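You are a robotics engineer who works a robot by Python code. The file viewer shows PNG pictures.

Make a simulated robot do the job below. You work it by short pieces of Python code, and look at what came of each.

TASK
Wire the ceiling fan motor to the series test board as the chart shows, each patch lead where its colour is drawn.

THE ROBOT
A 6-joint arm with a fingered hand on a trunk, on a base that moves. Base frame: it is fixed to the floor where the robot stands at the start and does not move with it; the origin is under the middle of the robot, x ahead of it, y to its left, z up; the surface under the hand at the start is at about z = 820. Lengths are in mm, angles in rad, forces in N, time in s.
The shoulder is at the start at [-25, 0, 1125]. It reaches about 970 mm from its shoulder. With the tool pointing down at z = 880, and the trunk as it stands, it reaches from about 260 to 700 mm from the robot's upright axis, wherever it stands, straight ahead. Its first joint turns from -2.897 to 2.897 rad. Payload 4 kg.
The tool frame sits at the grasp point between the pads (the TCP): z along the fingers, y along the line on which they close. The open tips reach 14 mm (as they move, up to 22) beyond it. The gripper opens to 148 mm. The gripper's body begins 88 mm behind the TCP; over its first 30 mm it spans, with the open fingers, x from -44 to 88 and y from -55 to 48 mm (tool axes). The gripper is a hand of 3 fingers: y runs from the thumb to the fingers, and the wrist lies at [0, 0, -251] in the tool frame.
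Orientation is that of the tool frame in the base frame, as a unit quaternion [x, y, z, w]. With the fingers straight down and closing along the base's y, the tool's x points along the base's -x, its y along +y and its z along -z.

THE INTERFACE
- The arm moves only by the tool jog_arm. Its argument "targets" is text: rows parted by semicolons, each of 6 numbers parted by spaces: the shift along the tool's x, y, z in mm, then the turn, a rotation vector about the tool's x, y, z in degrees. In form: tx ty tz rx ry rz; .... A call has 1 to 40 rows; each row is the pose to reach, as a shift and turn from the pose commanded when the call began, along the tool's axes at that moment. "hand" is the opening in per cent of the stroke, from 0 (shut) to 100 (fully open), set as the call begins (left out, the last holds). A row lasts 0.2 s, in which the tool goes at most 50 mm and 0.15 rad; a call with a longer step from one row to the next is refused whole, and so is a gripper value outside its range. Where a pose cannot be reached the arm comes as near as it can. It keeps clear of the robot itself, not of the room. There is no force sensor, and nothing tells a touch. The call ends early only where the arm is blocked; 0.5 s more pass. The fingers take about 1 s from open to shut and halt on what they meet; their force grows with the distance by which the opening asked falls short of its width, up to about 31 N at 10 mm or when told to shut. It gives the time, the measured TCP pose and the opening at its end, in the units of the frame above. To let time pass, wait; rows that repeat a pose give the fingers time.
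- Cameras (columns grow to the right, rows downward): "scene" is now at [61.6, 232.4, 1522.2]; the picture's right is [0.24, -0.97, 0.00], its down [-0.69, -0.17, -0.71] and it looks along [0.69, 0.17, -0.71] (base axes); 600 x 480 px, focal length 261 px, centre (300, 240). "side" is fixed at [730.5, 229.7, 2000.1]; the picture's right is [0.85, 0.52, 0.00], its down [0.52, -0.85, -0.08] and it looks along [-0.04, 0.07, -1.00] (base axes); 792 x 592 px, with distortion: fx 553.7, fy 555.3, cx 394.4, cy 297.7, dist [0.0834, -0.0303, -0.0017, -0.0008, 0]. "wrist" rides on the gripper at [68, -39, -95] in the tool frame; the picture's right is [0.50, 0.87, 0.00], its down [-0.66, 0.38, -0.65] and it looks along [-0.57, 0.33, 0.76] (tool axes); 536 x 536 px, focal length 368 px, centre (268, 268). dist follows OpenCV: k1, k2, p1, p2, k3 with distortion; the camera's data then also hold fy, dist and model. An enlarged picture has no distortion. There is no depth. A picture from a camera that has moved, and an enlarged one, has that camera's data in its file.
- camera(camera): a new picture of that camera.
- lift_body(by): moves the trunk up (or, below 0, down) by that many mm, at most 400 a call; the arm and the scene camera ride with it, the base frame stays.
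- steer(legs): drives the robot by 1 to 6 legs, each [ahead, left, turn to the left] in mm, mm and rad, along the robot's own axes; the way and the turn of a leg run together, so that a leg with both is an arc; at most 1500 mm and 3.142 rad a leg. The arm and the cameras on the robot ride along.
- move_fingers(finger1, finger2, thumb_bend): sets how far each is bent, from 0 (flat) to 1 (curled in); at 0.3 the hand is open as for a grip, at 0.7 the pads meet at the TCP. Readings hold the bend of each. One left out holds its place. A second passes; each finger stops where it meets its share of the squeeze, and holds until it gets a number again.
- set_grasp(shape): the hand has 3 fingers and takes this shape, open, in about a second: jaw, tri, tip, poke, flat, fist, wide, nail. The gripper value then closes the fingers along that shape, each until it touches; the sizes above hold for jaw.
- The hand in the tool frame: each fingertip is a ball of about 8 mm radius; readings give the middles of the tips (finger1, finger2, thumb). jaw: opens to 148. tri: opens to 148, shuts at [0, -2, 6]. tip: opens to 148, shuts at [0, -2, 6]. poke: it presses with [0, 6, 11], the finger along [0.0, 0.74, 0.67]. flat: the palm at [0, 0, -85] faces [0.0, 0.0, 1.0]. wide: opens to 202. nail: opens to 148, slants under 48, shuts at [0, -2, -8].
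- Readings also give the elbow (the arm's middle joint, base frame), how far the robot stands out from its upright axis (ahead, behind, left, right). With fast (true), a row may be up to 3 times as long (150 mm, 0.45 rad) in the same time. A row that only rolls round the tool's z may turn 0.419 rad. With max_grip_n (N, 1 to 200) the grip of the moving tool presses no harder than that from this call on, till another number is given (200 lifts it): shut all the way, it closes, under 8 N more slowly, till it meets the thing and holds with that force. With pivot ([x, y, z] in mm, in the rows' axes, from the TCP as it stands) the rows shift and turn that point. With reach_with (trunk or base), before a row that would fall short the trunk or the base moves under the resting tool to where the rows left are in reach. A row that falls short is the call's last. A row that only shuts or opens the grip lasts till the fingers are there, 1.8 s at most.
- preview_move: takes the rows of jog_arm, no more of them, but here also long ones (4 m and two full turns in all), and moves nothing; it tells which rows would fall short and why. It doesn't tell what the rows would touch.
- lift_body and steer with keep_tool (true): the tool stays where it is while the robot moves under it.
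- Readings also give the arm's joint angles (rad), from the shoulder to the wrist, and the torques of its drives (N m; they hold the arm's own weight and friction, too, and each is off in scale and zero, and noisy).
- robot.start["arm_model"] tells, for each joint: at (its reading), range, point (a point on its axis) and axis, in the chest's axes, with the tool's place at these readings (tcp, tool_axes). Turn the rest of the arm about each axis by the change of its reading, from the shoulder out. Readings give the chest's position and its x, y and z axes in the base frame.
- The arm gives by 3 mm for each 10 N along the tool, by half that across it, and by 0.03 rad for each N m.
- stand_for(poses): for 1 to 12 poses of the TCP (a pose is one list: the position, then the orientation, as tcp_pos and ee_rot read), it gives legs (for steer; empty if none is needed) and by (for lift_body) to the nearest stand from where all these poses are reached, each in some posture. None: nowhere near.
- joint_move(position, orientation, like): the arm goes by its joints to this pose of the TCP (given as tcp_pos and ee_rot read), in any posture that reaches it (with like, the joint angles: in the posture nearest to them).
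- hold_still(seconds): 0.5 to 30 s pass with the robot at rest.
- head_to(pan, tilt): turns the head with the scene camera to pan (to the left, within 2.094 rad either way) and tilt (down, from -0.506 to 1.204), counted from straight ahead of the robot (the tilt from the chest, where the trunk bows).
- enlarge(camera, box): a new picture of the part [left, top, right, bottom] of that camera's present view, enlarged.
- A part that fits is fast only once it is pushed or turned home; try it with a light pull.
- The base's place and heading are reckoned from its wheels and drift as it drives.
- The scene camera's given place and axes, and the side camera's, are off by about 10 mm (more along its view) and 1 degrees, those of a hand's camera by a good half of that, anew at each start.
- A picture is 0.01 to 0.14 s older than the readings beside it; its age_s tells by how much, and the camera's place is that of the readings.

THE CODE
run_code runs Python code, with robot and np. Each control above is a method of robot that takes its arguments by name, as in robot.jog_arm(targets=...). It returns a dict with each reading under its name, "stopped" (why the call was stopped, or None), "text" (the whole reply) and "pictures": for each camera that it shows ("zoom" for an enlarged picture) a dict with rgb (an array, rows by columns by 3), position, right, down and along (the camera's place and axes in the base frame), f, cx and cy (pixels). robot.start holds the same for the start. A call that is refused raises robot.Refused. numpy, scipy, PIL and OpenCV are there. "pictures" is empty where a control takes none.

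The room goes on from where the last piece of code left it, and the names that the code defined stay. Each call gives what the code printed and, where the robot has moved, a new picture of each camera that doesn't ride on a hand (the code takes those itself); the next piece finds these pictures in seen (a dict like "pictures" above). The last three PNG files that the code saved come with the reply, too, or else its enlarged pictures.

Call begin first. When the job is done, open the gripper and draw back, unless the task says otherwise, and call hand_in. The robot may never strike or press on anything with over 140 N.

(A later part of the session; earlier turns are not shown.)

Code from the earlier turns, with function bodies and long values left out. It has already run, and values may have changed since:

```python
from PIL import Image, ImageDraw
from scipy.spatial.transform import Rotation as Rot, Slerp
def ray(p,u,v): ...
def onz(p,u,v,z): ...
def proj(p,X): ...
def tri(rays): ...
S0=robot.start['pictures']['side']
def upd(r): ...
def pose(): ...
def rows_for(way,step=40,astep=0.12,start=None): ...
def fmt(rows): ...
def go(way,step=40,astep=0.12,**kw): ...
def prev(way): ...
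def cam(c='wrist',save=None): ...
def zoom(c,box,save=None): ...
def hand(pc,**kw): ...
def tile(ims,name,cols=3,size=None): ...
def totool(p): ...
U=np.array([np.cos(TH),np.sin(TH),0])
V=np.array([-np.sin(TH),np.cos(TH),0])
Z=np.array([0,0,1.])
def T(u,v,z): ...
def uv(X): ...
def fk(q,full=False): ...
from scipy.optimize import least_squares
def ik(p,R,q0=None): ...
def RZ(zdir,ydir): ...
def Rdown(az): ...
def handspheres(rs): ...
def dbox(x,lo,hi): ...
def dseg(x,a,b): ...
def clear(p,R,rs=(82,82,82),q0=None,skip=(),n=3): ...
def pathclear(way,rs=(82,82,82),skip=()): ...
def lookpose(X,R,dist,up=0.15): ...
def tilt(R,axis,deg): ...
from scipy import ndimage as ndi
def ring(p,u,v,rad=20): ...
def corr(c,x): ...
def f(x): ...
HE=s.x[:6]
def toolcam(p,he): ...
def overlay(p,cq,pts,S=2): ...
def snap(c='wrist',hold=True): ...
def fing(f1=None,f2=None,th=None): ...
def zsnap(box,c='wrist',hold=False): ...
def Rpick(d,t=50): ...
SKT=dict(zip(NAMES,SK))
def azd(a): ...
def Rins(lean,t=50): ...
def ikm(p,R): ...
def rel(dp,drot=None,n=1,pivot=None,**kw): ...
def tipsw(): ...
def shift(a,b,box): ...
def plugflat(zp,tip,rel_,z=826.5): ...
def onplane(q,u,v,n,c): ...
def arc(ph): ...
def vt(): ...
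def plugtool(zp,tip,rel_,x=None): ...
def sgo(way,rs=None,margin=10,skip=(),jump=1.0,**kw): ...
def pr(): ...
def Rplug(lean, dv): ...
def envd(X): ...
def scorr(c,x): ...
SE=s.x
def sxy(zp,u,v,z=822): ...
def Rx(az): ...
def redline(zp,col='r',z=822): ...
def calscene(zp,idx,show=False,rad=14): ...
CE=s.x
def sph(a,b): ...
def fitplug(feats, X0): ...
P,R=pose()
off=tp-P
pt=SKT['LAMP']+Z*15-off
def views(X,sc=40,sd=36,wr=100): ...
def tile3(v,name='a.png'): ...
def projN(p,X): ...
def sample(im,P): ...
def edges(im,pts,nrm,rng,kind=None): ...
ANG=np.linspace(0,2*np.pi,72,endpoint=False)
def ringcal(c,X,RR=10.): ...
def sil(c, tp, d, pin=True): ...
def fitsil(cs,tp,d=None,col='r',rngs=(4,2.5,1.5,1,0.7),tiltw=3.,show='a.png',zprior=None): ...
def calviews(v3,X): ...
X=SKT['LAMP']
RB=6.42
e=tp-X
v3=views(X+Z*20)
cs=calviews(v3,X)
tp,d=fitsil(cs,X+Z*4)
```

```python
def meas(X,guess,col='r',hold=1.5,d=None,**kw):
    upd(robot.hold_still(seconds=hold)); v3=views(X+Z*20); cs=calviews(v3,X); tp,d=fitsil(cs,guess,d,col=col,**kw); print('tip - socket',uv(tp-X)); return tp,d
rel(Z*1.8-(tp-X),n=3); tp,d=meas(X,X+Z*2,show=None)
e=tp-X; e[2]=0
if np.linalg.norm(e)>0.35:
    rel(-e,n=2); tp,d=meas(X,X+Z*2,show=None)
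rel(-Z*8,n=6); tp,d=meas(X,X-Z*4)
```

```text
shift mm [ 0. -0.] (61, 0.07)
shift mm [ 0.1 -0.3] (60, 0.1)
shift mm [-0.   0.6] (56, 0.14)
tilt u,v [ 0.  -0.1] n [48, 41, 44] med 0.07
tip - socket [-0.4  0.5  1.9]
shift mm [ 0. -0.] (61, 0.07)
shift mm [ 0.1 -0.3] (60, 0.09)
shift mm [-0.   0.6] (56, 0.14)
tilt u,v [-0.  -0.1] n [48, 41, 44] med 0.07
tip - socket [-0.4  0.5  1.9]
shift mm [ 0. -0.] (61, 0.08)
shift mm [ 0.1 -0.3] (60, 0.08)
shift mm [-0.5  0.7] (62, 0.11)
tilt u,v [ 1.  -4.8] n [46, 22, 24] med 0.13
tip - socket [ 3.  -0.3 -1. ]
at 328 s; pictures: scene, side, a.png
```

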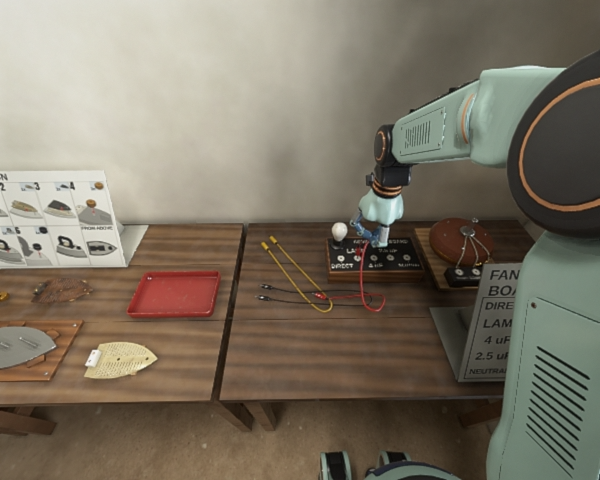

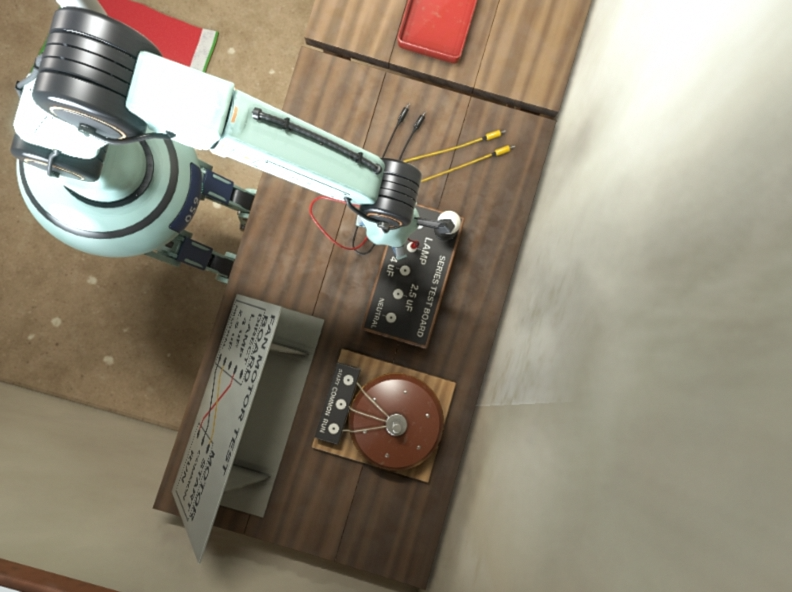

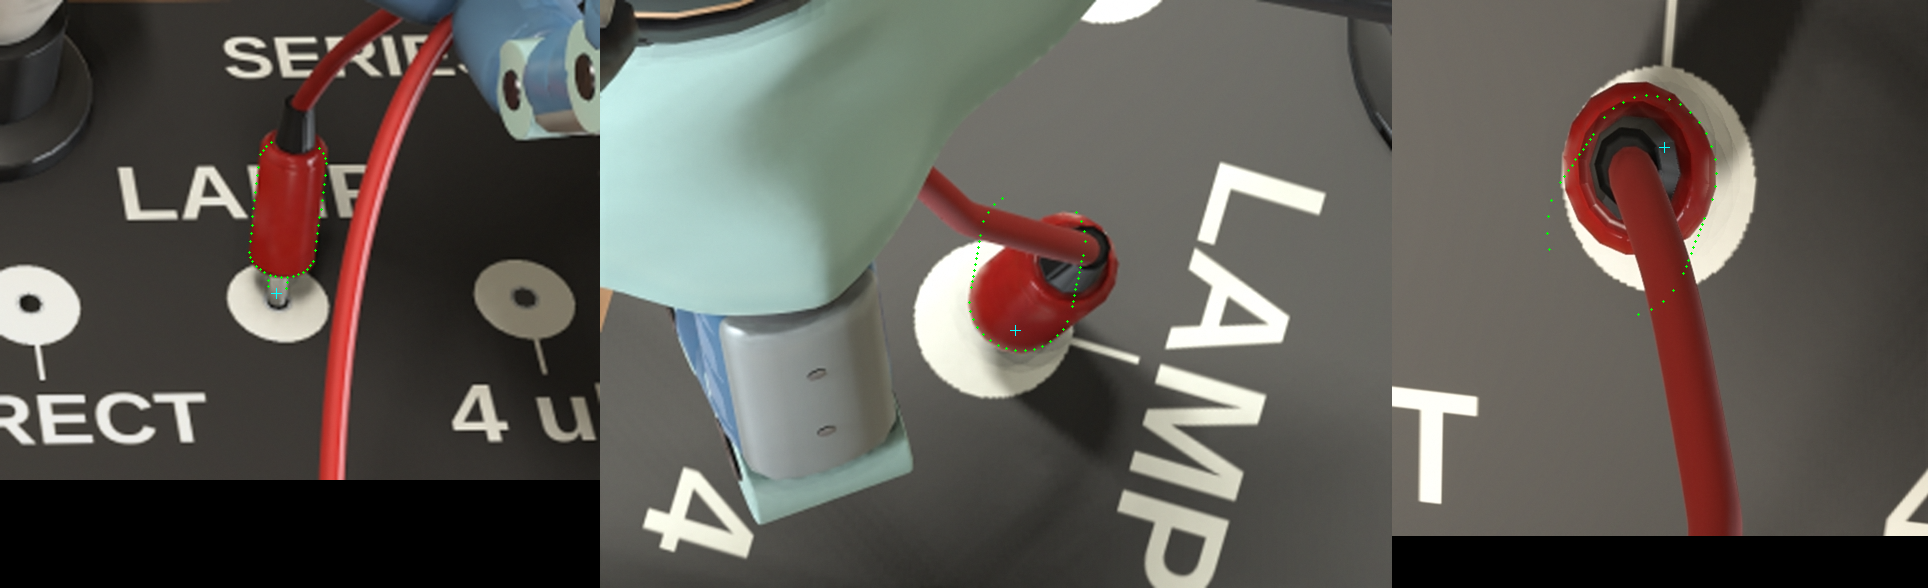

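```python
d0=T(-0.2,-0.08,-1); d0/=np.linalg.norm(d0)
tp,d=meas(X,X-Z*2,d=d0,hold=0.5,show=None,tiltw=0.3)
top=tp-d*54-X; print('top',uv(top)); top[2]=0
rel(-top,n=8); tp,d=meas(X,X-Z*4,tiltw=0.3)
```

```text
shift mm [ 0. -0.] (61, 0.07)
shift mm [ 0.1 -0.3] (60, 0.08)
shift mm [-0.5  0.7] (62, 0.11)
tilt u,v [-8.9 -2. ] n [50, 39, 34] med 0.09
tip - socket [ 0.4  0.4 -1.7]
top [ 8.8  2.2 51.6]
shift mm [ 0.  -0.1] (58, 0.08)
shift mm [ 0.1 -0.4] (53, 0.1)
shift mm [-0.7 -0.1] (38, 0.16)
tilt u,v [-2.1 -0.7] n [50, 40, 37] med 0.1
tip - socket [ 0.2  0.  -1.6]
at 332 s; pictures: scene, side, a.png
```

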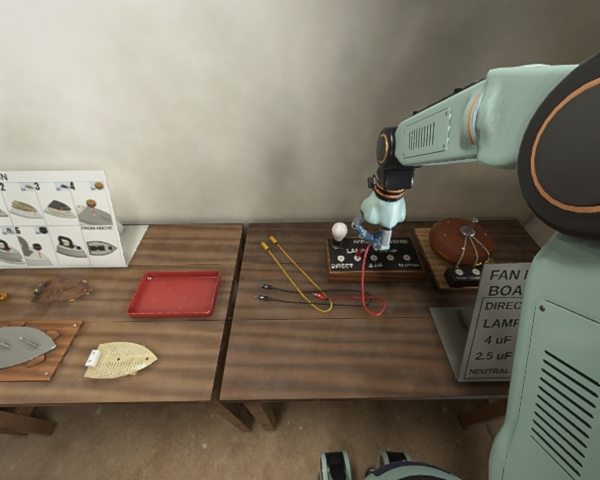

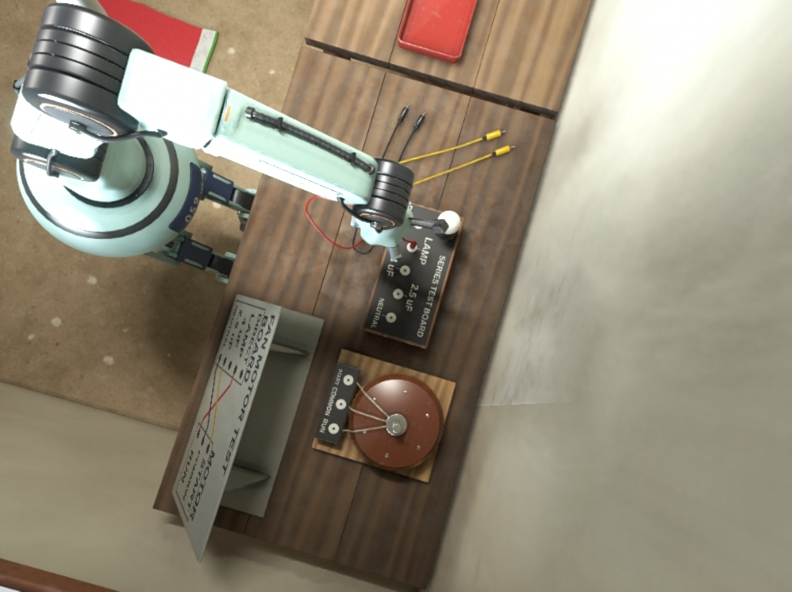

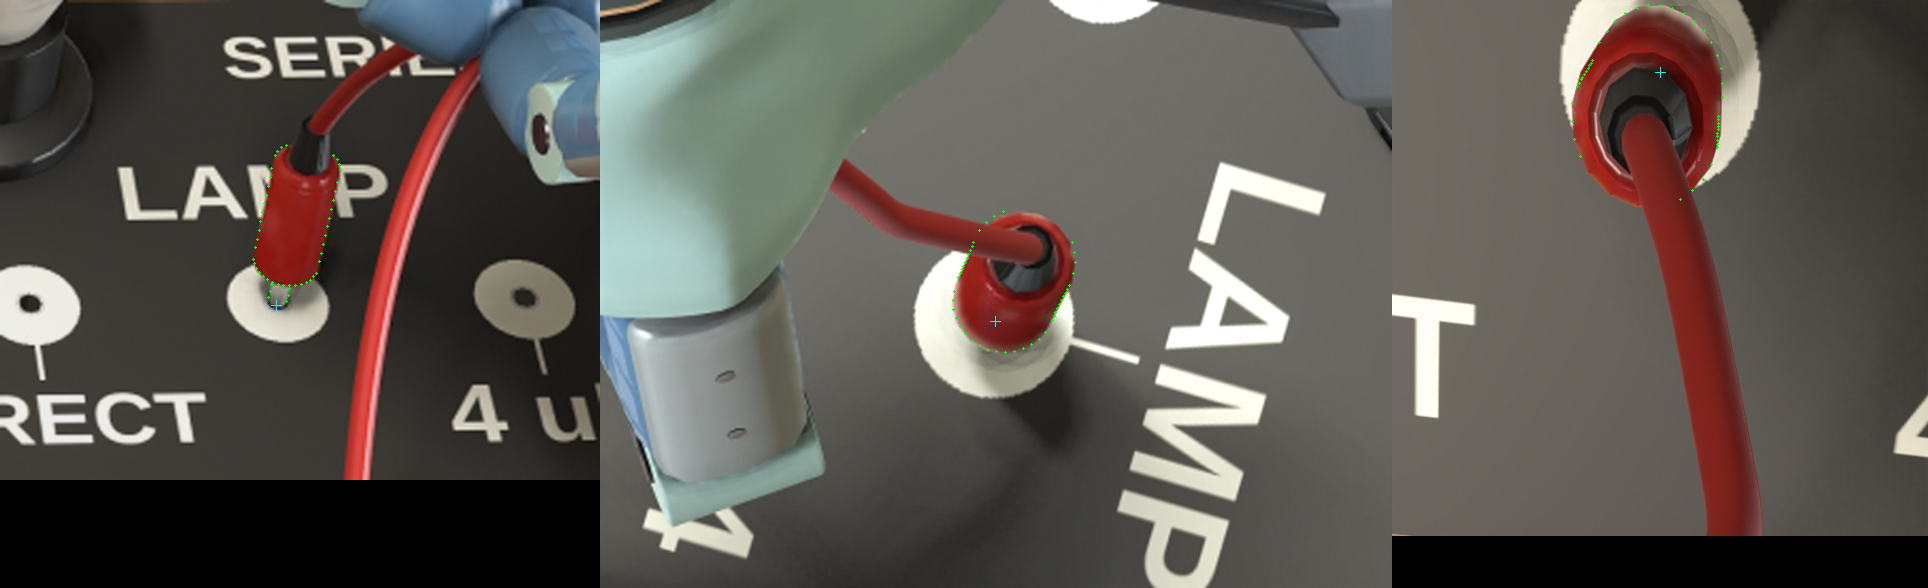

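```python
for k in range(3):
    top=tp-d*54-X; top[2]=0
    rel(-top*1.2-(Z*4+T(4,-0.3,0))*(k>0),n=6); tp,d=meas(X,tp,tiltw=0.3,hold=1)
```

```text
shift mm [ 0.  -0.1] (57, 0.08)
shift mm [ 0.1 -0.4] (60, 0.11)
shift mm [-0.5  0.3] (32, 0.12)
tilt u,v [ 1.1 -0. ] n [48, 42, 33] med 0.09
tip - socket [ 0.2  0.  -1.4]
shift mm [ 0. -0.] (59, 0.08)
shift mm [ 0.1 -0.4] (57, 0.11)
ring fail
shift mm [1.8 2.4] (6, -1.27)
tilt u,v [-3.4 -1.5] n [50, 40, 2] med 0.09
tip - socket [ 0.3  0.2 -1.6]
shift mm [ 0.  -0.1] (58, 0.08)
shift mm [ 0.1 -0.3] (62, 0.09)
ring fail
Traceback (most recent call last):
  File "code69", line 4, in <module>
    rel(-top*1.2-(Z*4+T(4,-0.3,0))*(k>0),n=6); tp,d=meas(X,tp,tiltw=0.3,hold=1)
                                                    ~~~~^^^^^^^^^^^^^^^^^^^^^^^
  File "code67", line 3, in meas
    upd(robot.hold_still(seconds=hold)); v3=views(X+Z*20); cs=calviews(v3,X); tp,d=fitsil(cs,guess,d,col=col,**kw); print('tip - socket',uv(tp-X)); return tp,d
                                                              ~~~~~~~~^^^^^^
  File "code65", line 80, in calviews
    c2=ringcal(c,X); print('shift mm',np.array([c2['cx']-c['cx'],c2['cy']-c['cy']])*np.linalg.norm(X-c['position'])/c['f'],c2['ringfit']); out.append(c2)
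  File "code65", line 26, in ringcal
    c['ringfit']=(int(ok.sum()),round(float(s.x[2]/mm),2)); return c
                                            ^
UnboundLocalError: cannot access local variable 's' where it is not associated with a value
at 339 s; pictures: scene, side, a.png
```

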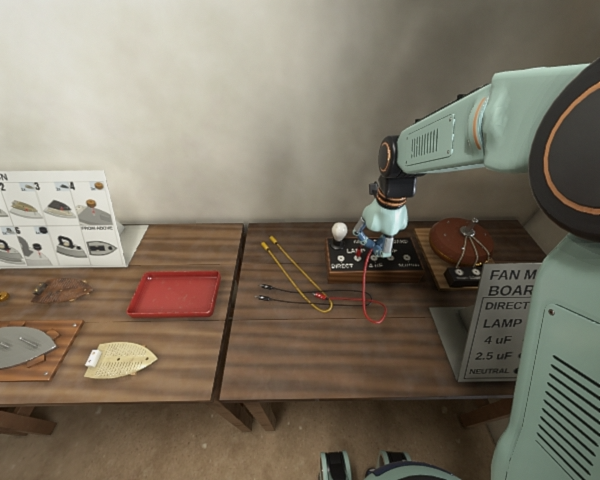

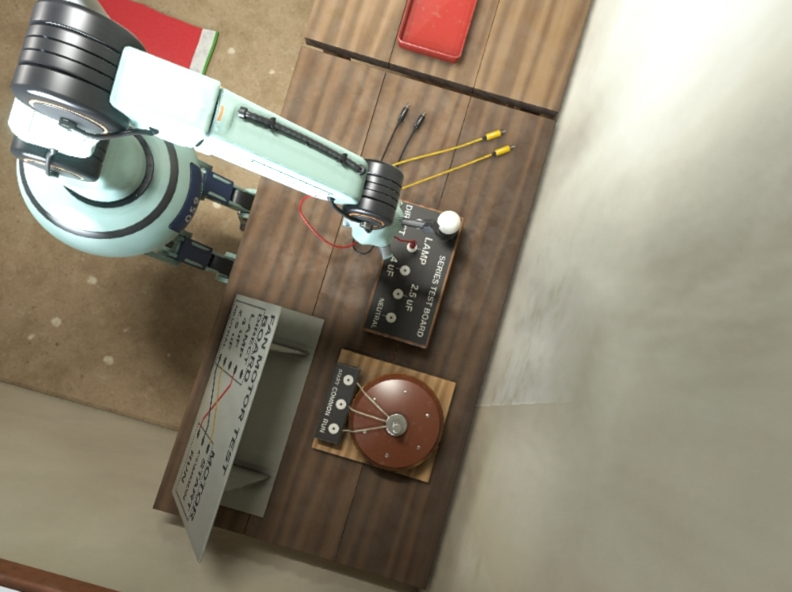

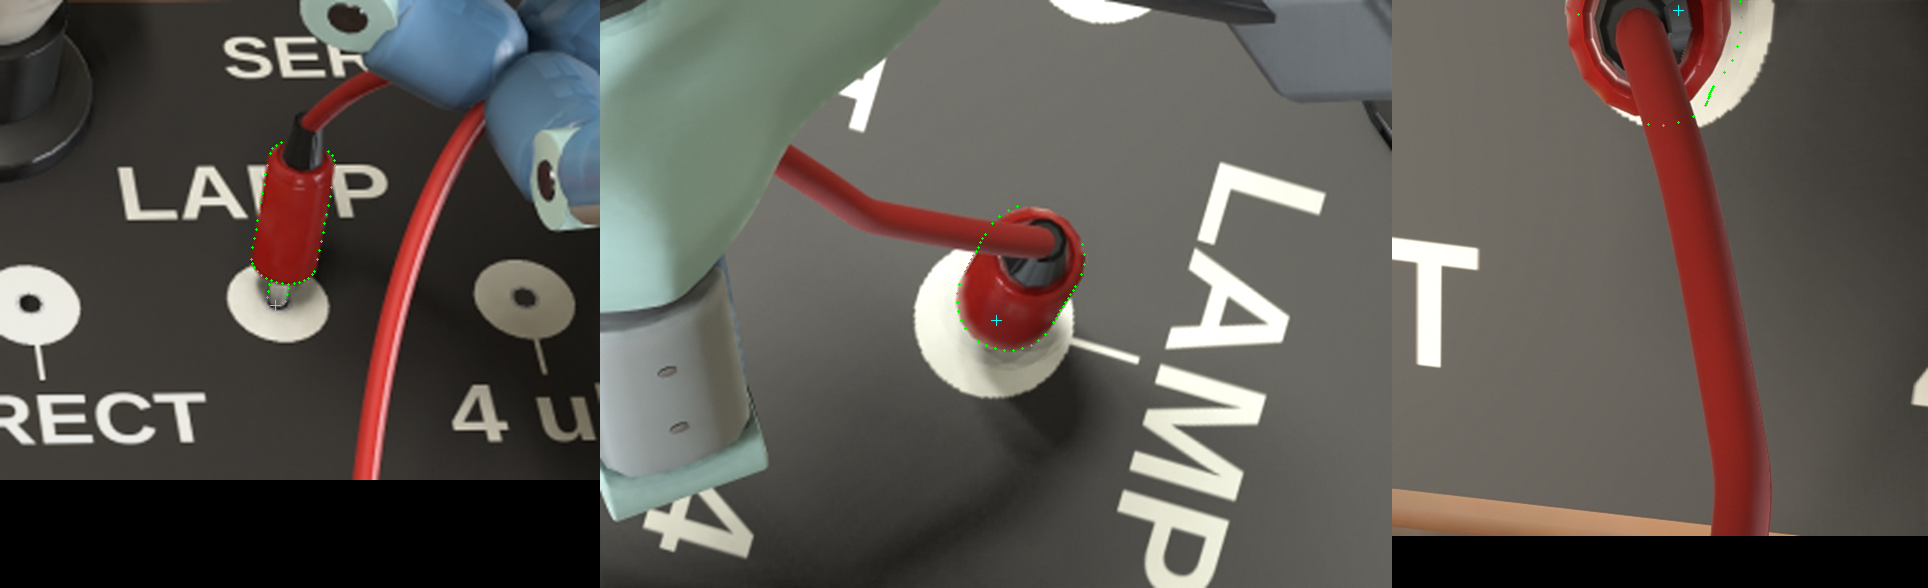

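```python
P,R=pose(); print(uv(P))
go([(T(704,216,1022),R),(T(704,216,1055),R)],step=6)
sgo([(T(560,205,1055),Rx(-40))],step=10)
sgo([(T(560,205,965),Rx(-40)),(T(535,228,915),Rx(-42)),(T(505,256,870),Rx(-45)),(T(480,282,835),Rx(-45))],step=10,margin=-5)
upd(robot.hold_still(seconds=0.5)); za=zsnap([230,130,450,330],'side'); tile([za],'a.png',cols=1)
```

```text
[ 690.   210.8 1010. ]
at [ 624.3  390.4 1054.8] err [-0.5  0.7 -0.2] ang 0.002 w 0.3 q [-0.061, 0.325, 0.0, 1.634, -0.01, 1.049, 2.042]
check ((124.5, 'kn', 'chart'), np.float64(0.0), np.float64(0.19), [-0.05, -0.02, 0.0, 2.14, -0.01, 0.89, 2.32])
at [ 488.9  340.9 1056.6] err [ 0.4 -1.2  1.6] ang 0.009 w 0.2 q [-0.047, -0.019, 0.0, 2.133, -0.009, 0.897, 2.311]
check ((1.0, 'tip', 'table'), np.float64(0.0), np.float64(0.31), [-0.31, 0.42, 0.0, 2.47, -0.32, 0.13, 2.98])
at [389.9 397.3 833.4] err [-1.5  1.4 -1.6] ang 0.009 w 0.2 q [-0.312, 0.429, 0.0, 2.464, -0.342, 0.134, 3.004]
at 353 s; pictures: scene, side, a.png
```

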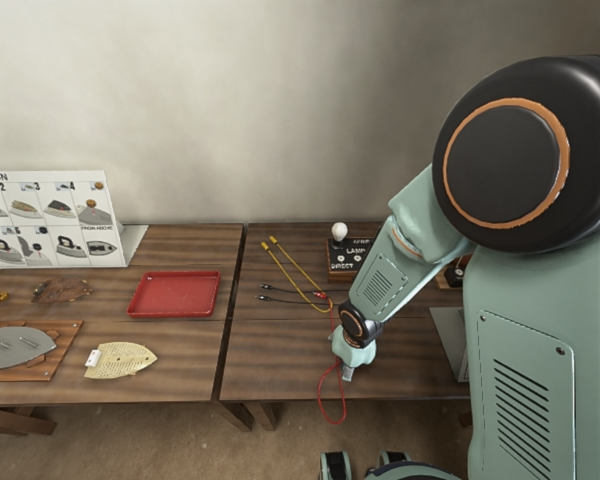

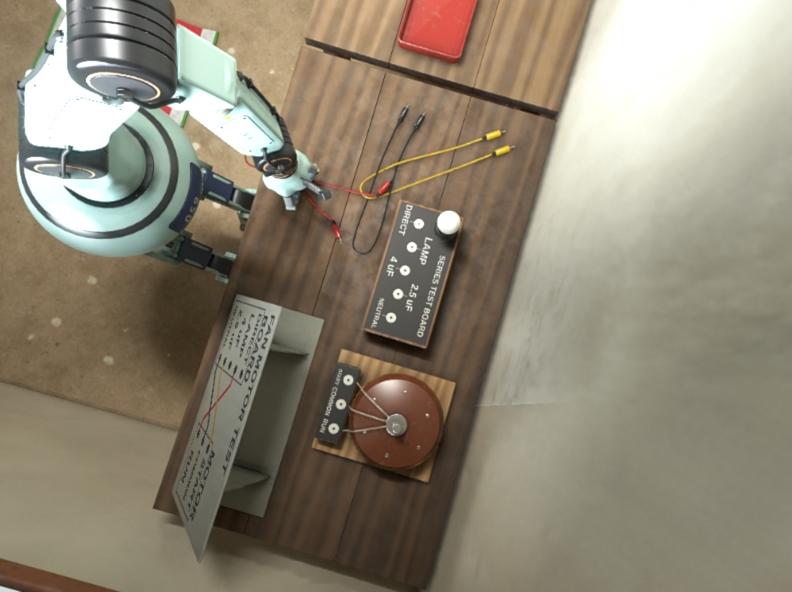

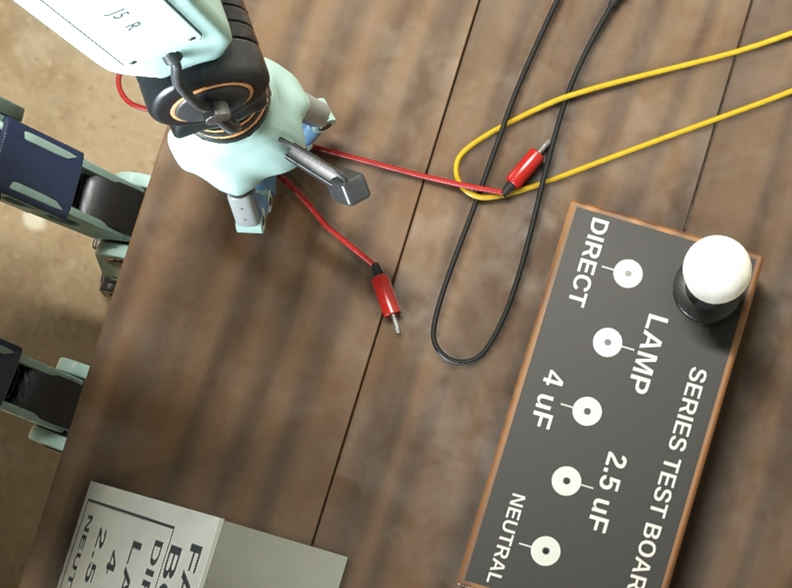

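```python
rel(-Z*6); hand(22); rel(Z*25,n=3)
sgo([(T(540,250,930),Rx(-20)),(T(580,230,930),Rx(60)),(T(590,225,930),Rx(152))],step=25,margin=5)
hand(16)
for px in [(375,266),(398,333),(330,232)]: print(px,sxy(za,*px,825))
J=T(*sxy(za,375,266,826))
sgo([(J+azd(152)*10+Z*25,Rx(152))],margin=0,step=20)
w=snap(); za=zsnap([140,150,340,350]); tile([w,za],'a.png',cols=2)
```

```text
nail 22 w 31.6 [0.66, 0.66, 0.54] [[21.8, 12.4, -8.2], [-20.8, 12.3, -8.4], [0.1, -24.6, -7.5]]
check ((57.3, 'tip', 'table'), np.float64(0.0), np.float64(0.44), [-0.09, 0.29, 0.0, 2.16, -0.02, 0.57, -0.97])
at [513.1 368.4 929.5] err [ 0.8 -0.7 -0.5] ang 0.004 w 31.6 q [-0.093, 0.288, 0.0, 2.154, -0.019, 0.567, -0.974]
nail 16 w 23.6 [0.69, 0.69, 0.57] [[16.8, 9.5, -7.9], [-16.9, 10.2, -7.6], [-0.2, -19.4, -8.4]]
(375, 266) [580.  238.3 825. ]
(398, 333) [610.5 196.1 825. ]
(330, 232) [541.2 252.8 825. ]
check ((17.0, 'tip', 'table'), np.float64(0.0), np.float64(0.12), [-0.14, 0.45, 0.0, 2.22, -0.06, 0.33, -0.89])
at [489.9 382.3 851.6] err [0.2 0.8 0.6] ang 0.002 w 23.0 q [-0.143, 0.456, 0.0, 2.218, -0.054, 0.335, -0.895]
at 365 s; pictures: scene, side, a.png
```

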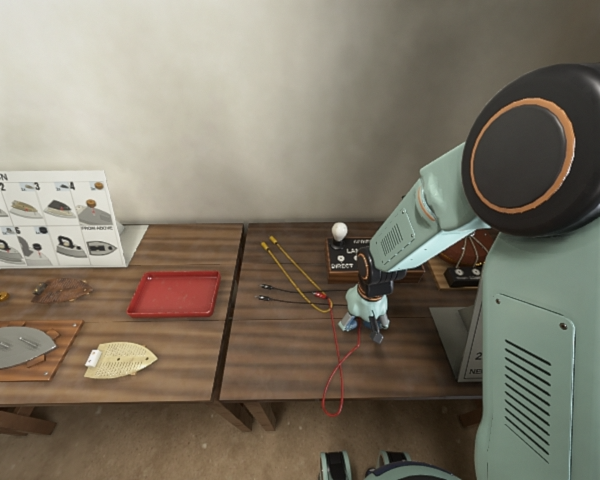

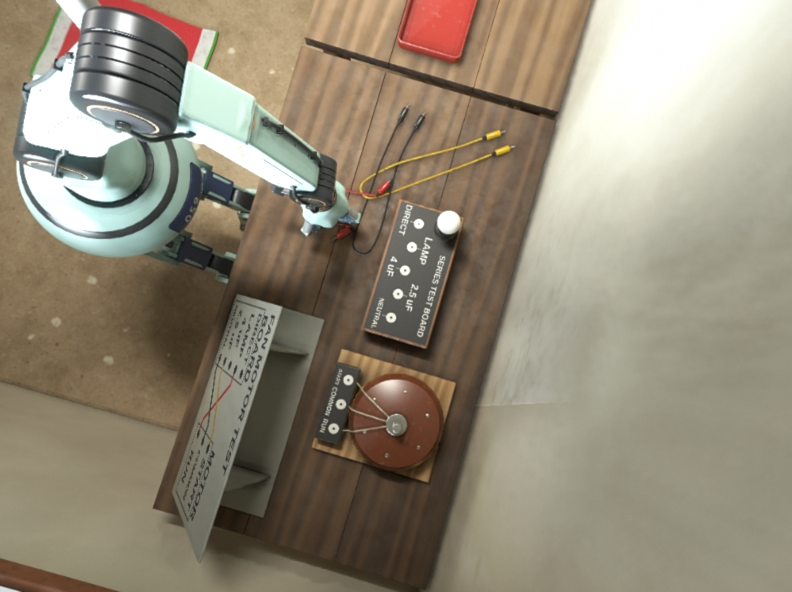

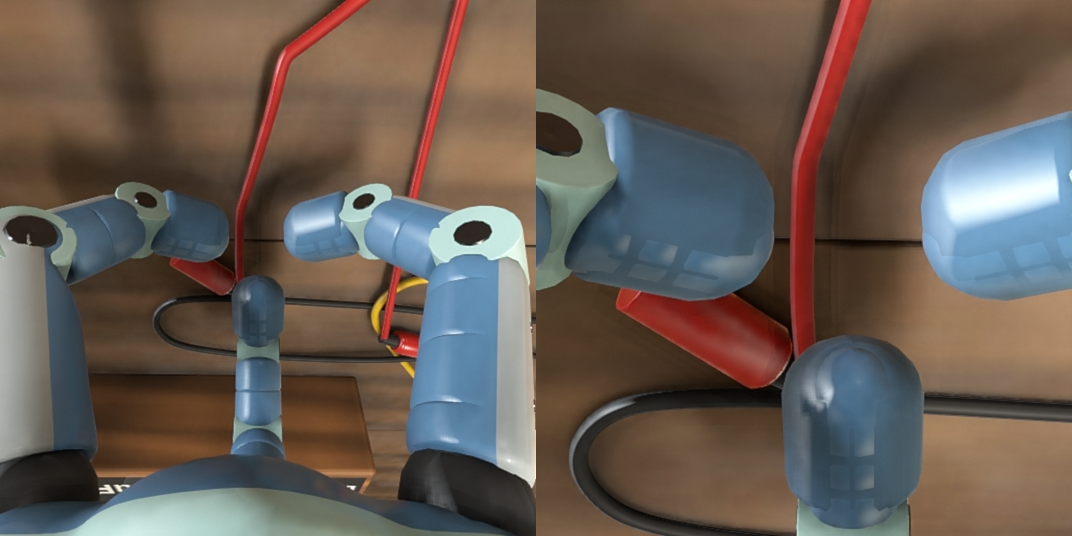

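```python
def colmask(im,col):
    im=im.astype(int)
    if col=='r': return (im[...,0]>1.9*im[...,1])&(im[...,0]>1.9*im[...,2])&(im[...,0]>60)
    if col=='y': return (im[...,1]>2.2*im[...,2])&(im[...,0]>90)&(im[...,1]>0.62*im[...,0])
    return (im.max(-1)-im.min(-1)<14)&(im.max(-1)<85)
def cablepts(zp,col='r',z=821.5,n=600):
    vv,uu=np.nonzero(ndi.binary_erosion(colmask(zp['rgb'],col),iterations=2)); q=corr(zp,HE); idx=np.random.choice(len(vv),min(n,len(vv)),replace=False)
    return np.array([onz(q,uu[i]+.5,vv[i]+.5,z) for i in idx])
def cablefit(zp,near,col='r',rad=18,z=821.5):
    pts=cablepts(zp,col,z); pts=pts[np.linalg.norm((pts-near)[:,:2],axis=1)<rad]; m=pts.mean(0); d=np.linalg.svd(pts-m)[2][0]
    c=m+d*((near-m)@d); print('cable at',uv(c),'az',round(np.degrees(np.arctan2(d@V,d@U))%180,1),len(pts)); return c,d
def azof(d): return np.degrees(np.arctan2(d@V,d@U))
def nailgrab(c,xaz,y=-3.,hover=836,zt=818.7,press=1.5,box=(168,150,348,330)):
    R=Rx(xaz); p=np.array(c)-R.apply([0,y,0]); p[2]=hover
    go([(p,R)],step=15); upd(robot.hold_still(seconds=0.5))
    P=pose()[0]; p[2]=zt-press; rel(p-P,n=4); a=zsnap(box,hold=True); pr()
    return a
c,d=cablefit(w,T(572,240,821.5)); d*=np.sign(-d@U)
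a=nailgrab(c,azof(d))
hand(0,max_grip_n=5); b=zsnap((168,150,348,330),hold=True); pr()
rel(Z*32,n=4); w=snap(); pr(); tile([a,b,w],'a.png',cols=3)
```

```text
cable at [571.8 238.9 821.5] az 168.5 45
at [490.  382.1 835.1] err [-1.   1.2 -0.9] ang 0.003 w 23.0 q [-0.138, 0.497, 0.0, 2.215, -0.054, 0.3, -1.187]
[573.3 241.7 818.7] [[16.8, 9.5, -7.9], [-16.9, 10.2, -7.6], [-0.2, -19.4, -8.4]] [826.6 826.3 827.1] 23.6
nail 0 w 11.8 [0.72, 0.72, 0.61] [[10.7, 7.1, -8.3], [-11.3, 6.7, -8.9], [0.4, -13.5, -9.1]]
[573.4 241.8 819.3] [[8.4, 5.0, -7.8], [-8.2, 5.0, -7.6], [-0.1, -9.2, -8.4]] [827.1 826.9 827.7] 1.6
[573.3 240.9 849.3] [[7.6, 4.2, -6.7], [-7.9, 4.8, -6.6], [-0.1, -9.2, -8.4]] [856.  855.9 857.7] 0.3
at 372 s; pictures: scene, side, a.png
```

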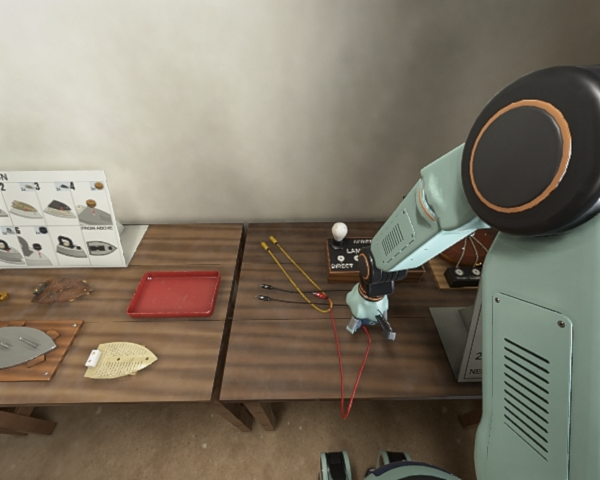

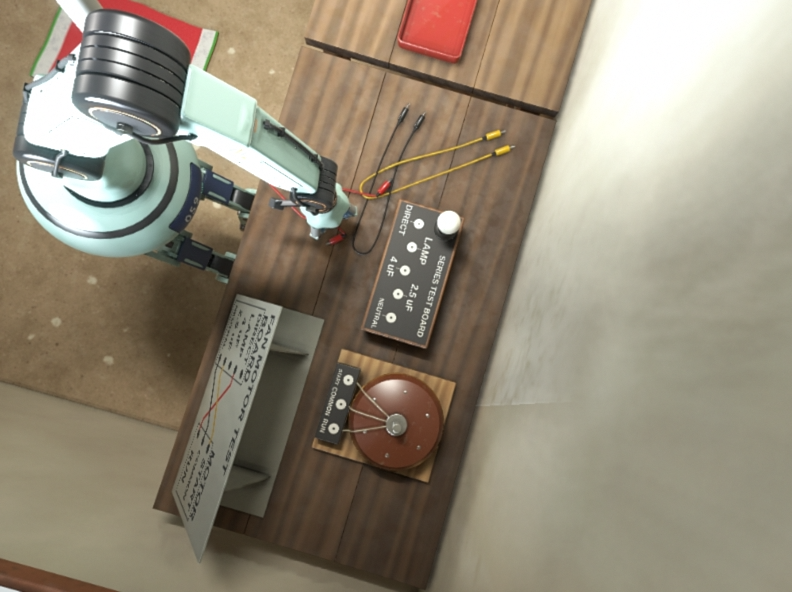

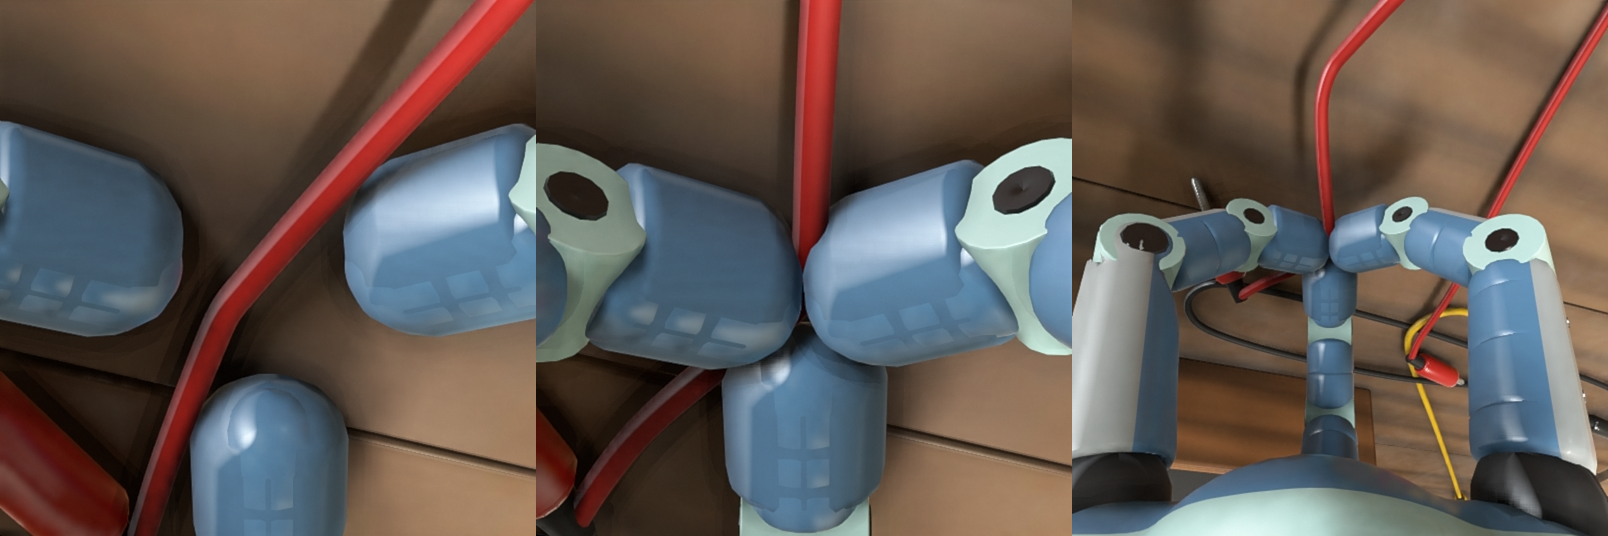

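```python
sgo([(T(575,240,945),Rx(168.5)),(T(575,360,955),Rx(215)),(T(560,500,945),Rx(265))],step=12,astep=0.06)
upd(robot.hold_still(seconds=1.5)); w=snap(); za=zsnap([160,130,340,310]); zc=zsnap([220,250,320,350],'scene'); tile3([w,za,zc])
```

```text
check ((63.1, 'tip', 'table'), np.float64(0.0), np.float64(0.15), [-0.72, 0.44, 0.0, 1.87, -0.13, 0.74, -2.25])
at [410.3 626.4 945.1] err [-2.3 -0.8  0.1] ang 0.013 w 0.2 q [-0.721, 0.438, 0.0, 1.874, -0.14, 0.735, -2.248]
at 382 s; pictures: scene, side, a.png
```

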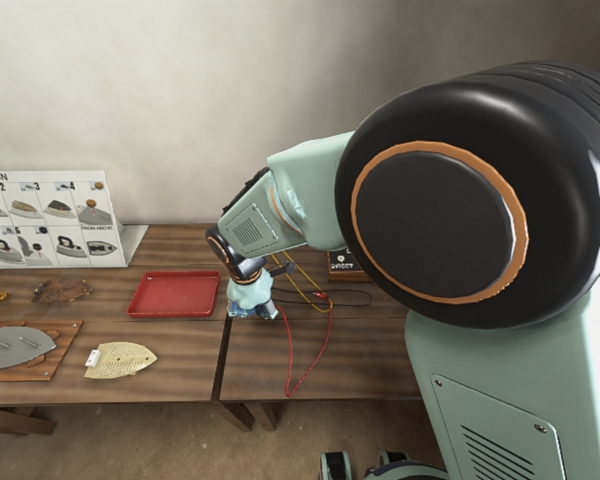

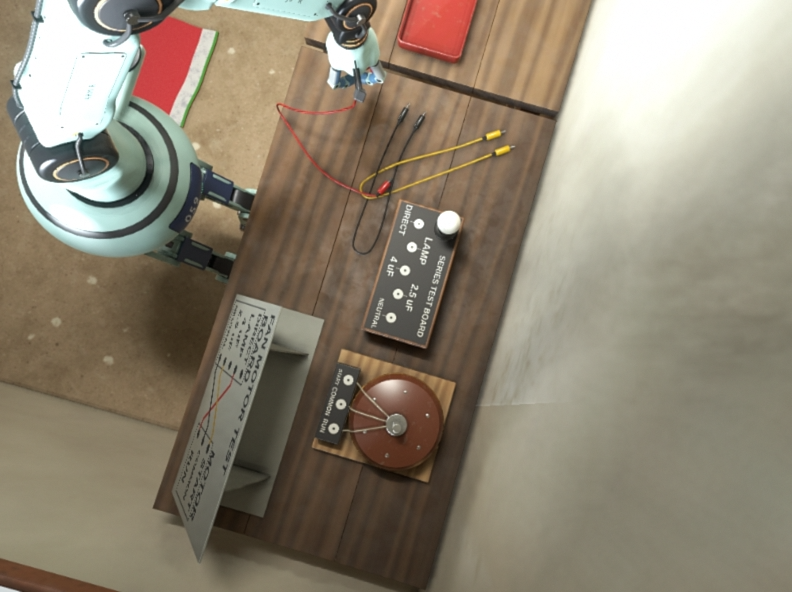

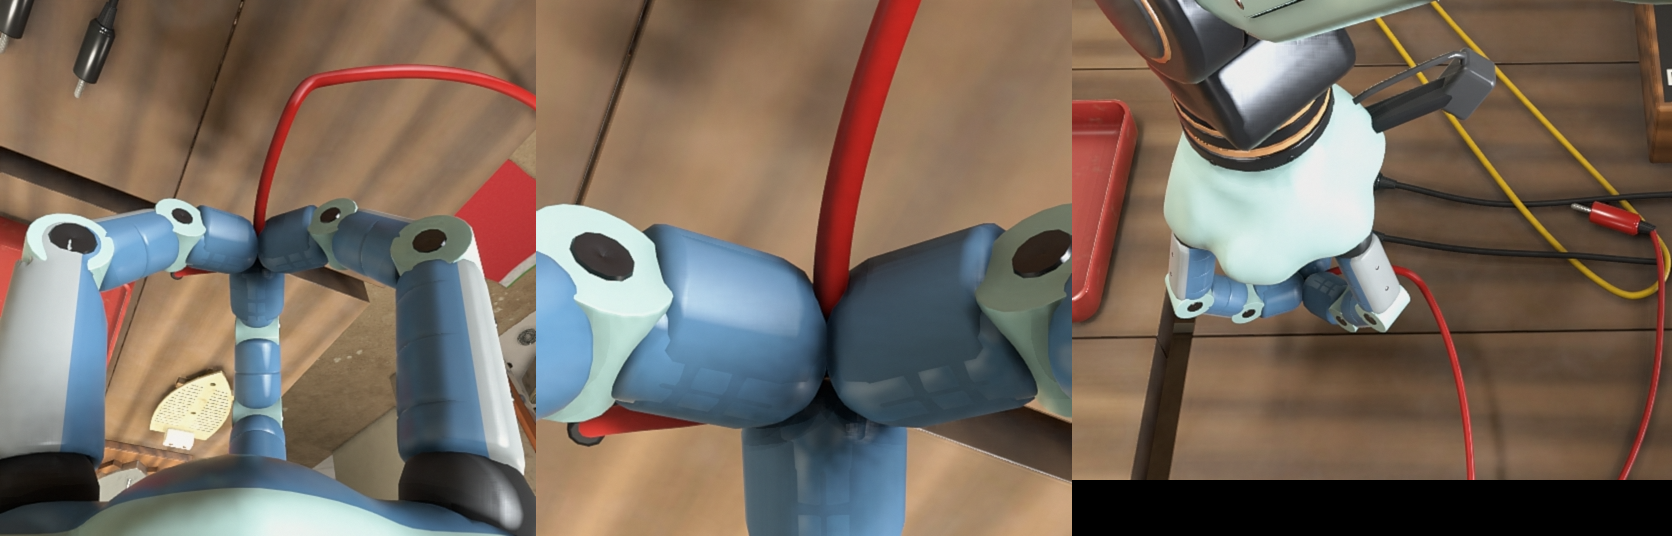

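```python
R=Rx(265); b=T(560,500,0); dr=azd(235)
go([(b+Z*890,R),(b+dr*6+Z*878,R),(b+dr*25+Z*866,R),(b+dr*45+Z*846,R),(b+dr*62+Z*826,R)],step=8)
hand(22); rel(Z*30,n=3)
sgo([(T(500,470,930),R),(T(470,560,1000),Rx(200))],margin=5,step=25)
za=zsnap([260,50,460,230],'side',hold=True); tile([za],'a.png',cols=1)
```

```text
at [390.  568.3 825.3] err [-1.3 -0.6 -0.7] ang 0.005 w 0.4 q [-0.656, 0.597, 0.0, 2.086, -0.23, 0.367, -2.192]
nail 22 w 31.7 [0.66, 0.66, 0.54] [[20.9, 12.1, -8.2], [-21.0, 12.0, -7.9], [-0.2, -24.6, -8.1]]
check ((96.0, 'tip', 'table'), np.float64(0.0), np.float64(0.26), [-0.96, 0.33, 0.0, 1.89, -0.15, 0.85, -0.88])
at [311.2 663.3 999. ] err [ 1.   1.3 -1. ] ang 0.009 w 31.8 q [-0.953, 0.339, 0.0, 1.885, -0.148, 0.852, -0.869]
at 393 s; pictures: scene, side, a.png
```

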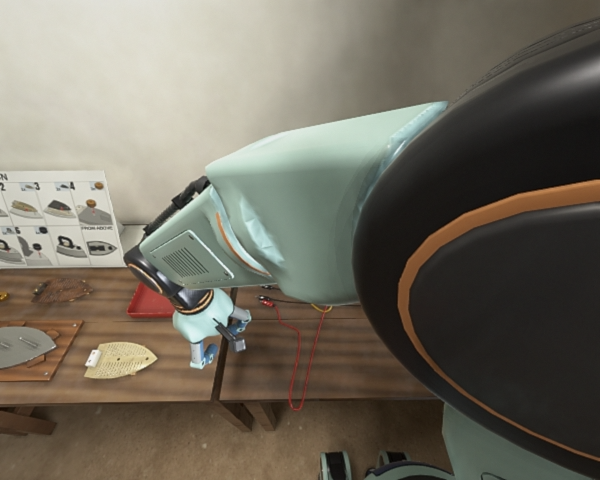

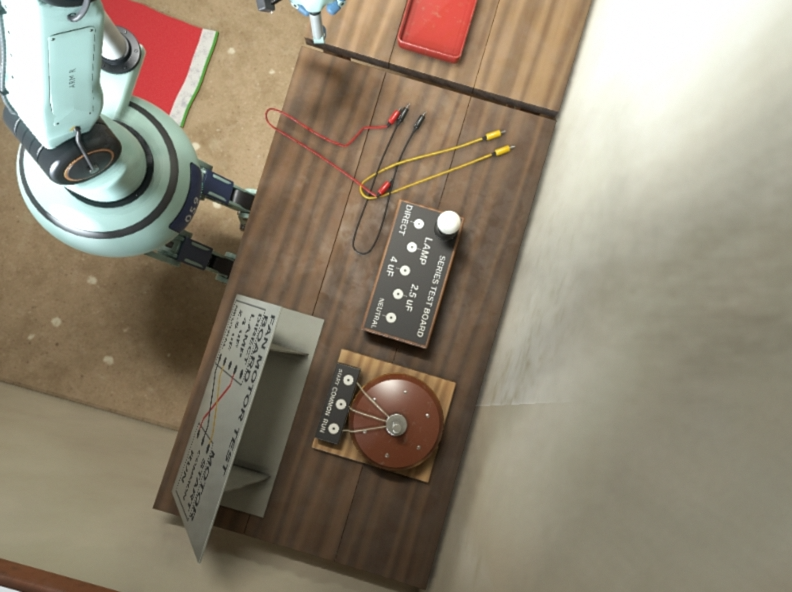

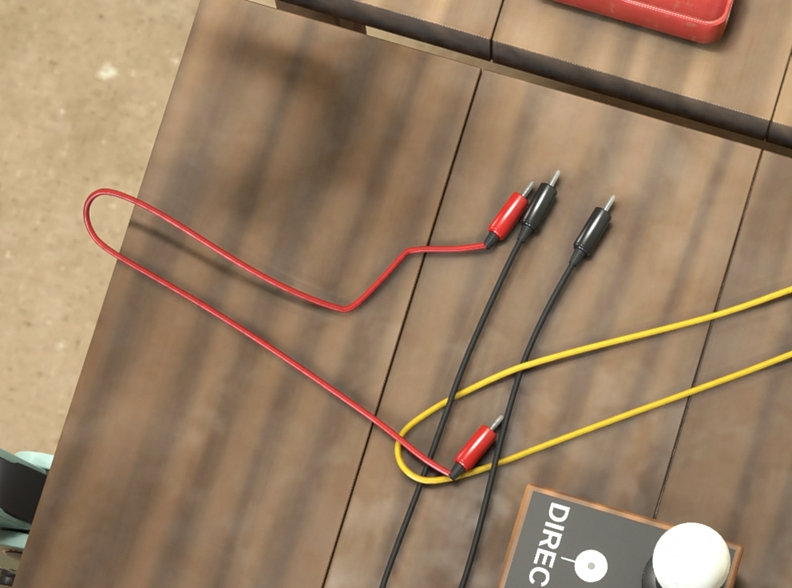

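```python
for px in [(453,476),(400,441),(330,385),(230,322),(86,212),(487,246),(408,251),(528,186)]: print(px,sxy(za,*px,823))
c0=T(*sxy(za,338,391,822)); d0=T(*sxy(za,400,441,822))-T(*sxy(za,280,352,822)); print(azof(d0))
hand(16)
xaz=azof(d0)+180
sgo([(T(520,420,960),Rx(xaz)),(c0+Z*35,Rx(xaz))],margin=5,step=25)
w=snap(); tile([w],'a.png',cols=1)
c,d=cablefit(w,c0)
```

```text
(453, 476) [654.9 317.5 823. ]
(400, 441) [615.2 329.7 823. ]
(330, 385) [560.6 352.1 823. ]
(230, 322) [485.7 373.4 823. ]
(86, 212) [373.2 416.7 823. ]
(487, 246) [631.6 471.4 823. ]
(408, 251) [583. 453. 823.]
(528, 186) [645.6 518.3 823. ]
-20.234120441099133
nail 16 w 24.0 [0.7, 0.7, 0.57] [[15.6, 9.2, -8.7], [-16.1, 9.8, -9.4], [0.2, -20.0, -7.9]]
check ((23.0, 'tip', 'table'), np.float64(0.0), np.float64(0.15), [-0.4, 0.48, 0.0, 2.14, -0.13, 0.4, -0.7])
at [456.9 484.2 854.5] err [-0.7  0.2 -2.5] ang 0.007 w 23.9 q [-0.401, 0.485, 0.0, 2.14, -0.117, 0.396, -0.721]
cable at [565.9 348.  821.5] az 161.1 76
at 398 s; pictures: scene, side, a.png
```

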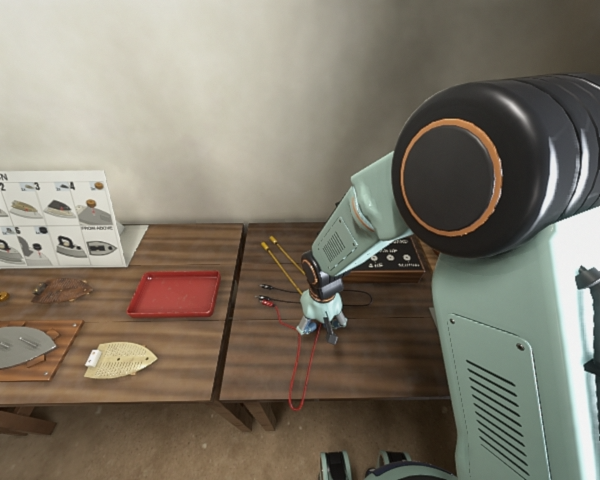

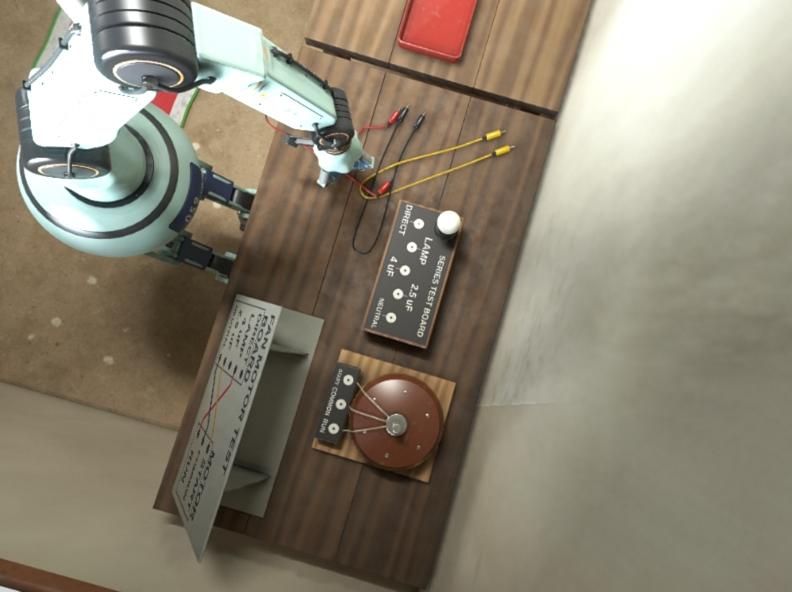

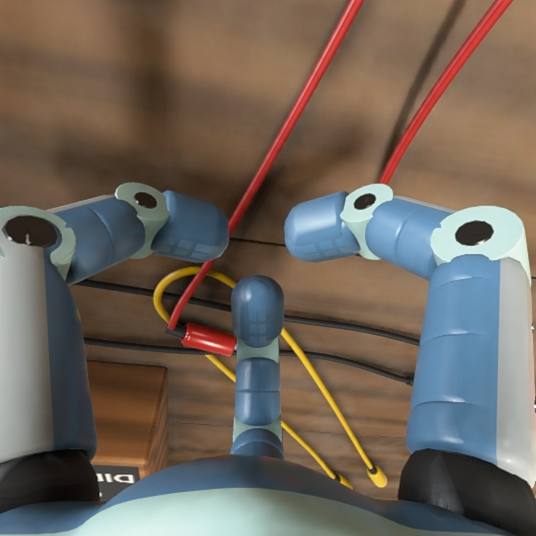

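```python
c=c+azd(160)*10
a=nailgrab(c,160.5)
hand(0,max_grip_n=4); b=zsnap((168,150,348,330),hold=True); pr()
rel(Z*40,n=5); w=snap(); pr(); tile([a,b,w],'a.png',cols=3)
```

```text
at [449. 486. 837.] err [1.3 0.3 1. ] ang 0.004 w 23.9 q [-0.421, 0.525, 0.0, 2.155, -0.168, 0.346, -0.658]
[556.8 354.8 818.8] [[16.8, 10.9, -9.0], [-17.1, 10.4, -9.5], [-0.3, -19.8, -8.9]] [827.7 828.3 827.7] 24.3
nail 0 w 12.1 [0.72, 0.73, 0.61] [[11.3, 7.2, -9.1], [-11.1, 5.8, -8.6], [0.1, -13.4, -9.5]]
[557.9 353.  821.1] [[7.9, 4.9, -6.6], [-8.1, 5.3, -7.1], [-0.3, -9.2, -6.5]] [827.7 828.2 827.6] 0.0
[556.7 352.9 856.4] [[7.8, 4.6, -6.9], [-7.1, 4.2, -7.3], [-0.3, -9.2, -6.5]] [863.3 863.7 862.9] 0.0
at 404 s; pictures: scene, side, a.png
```

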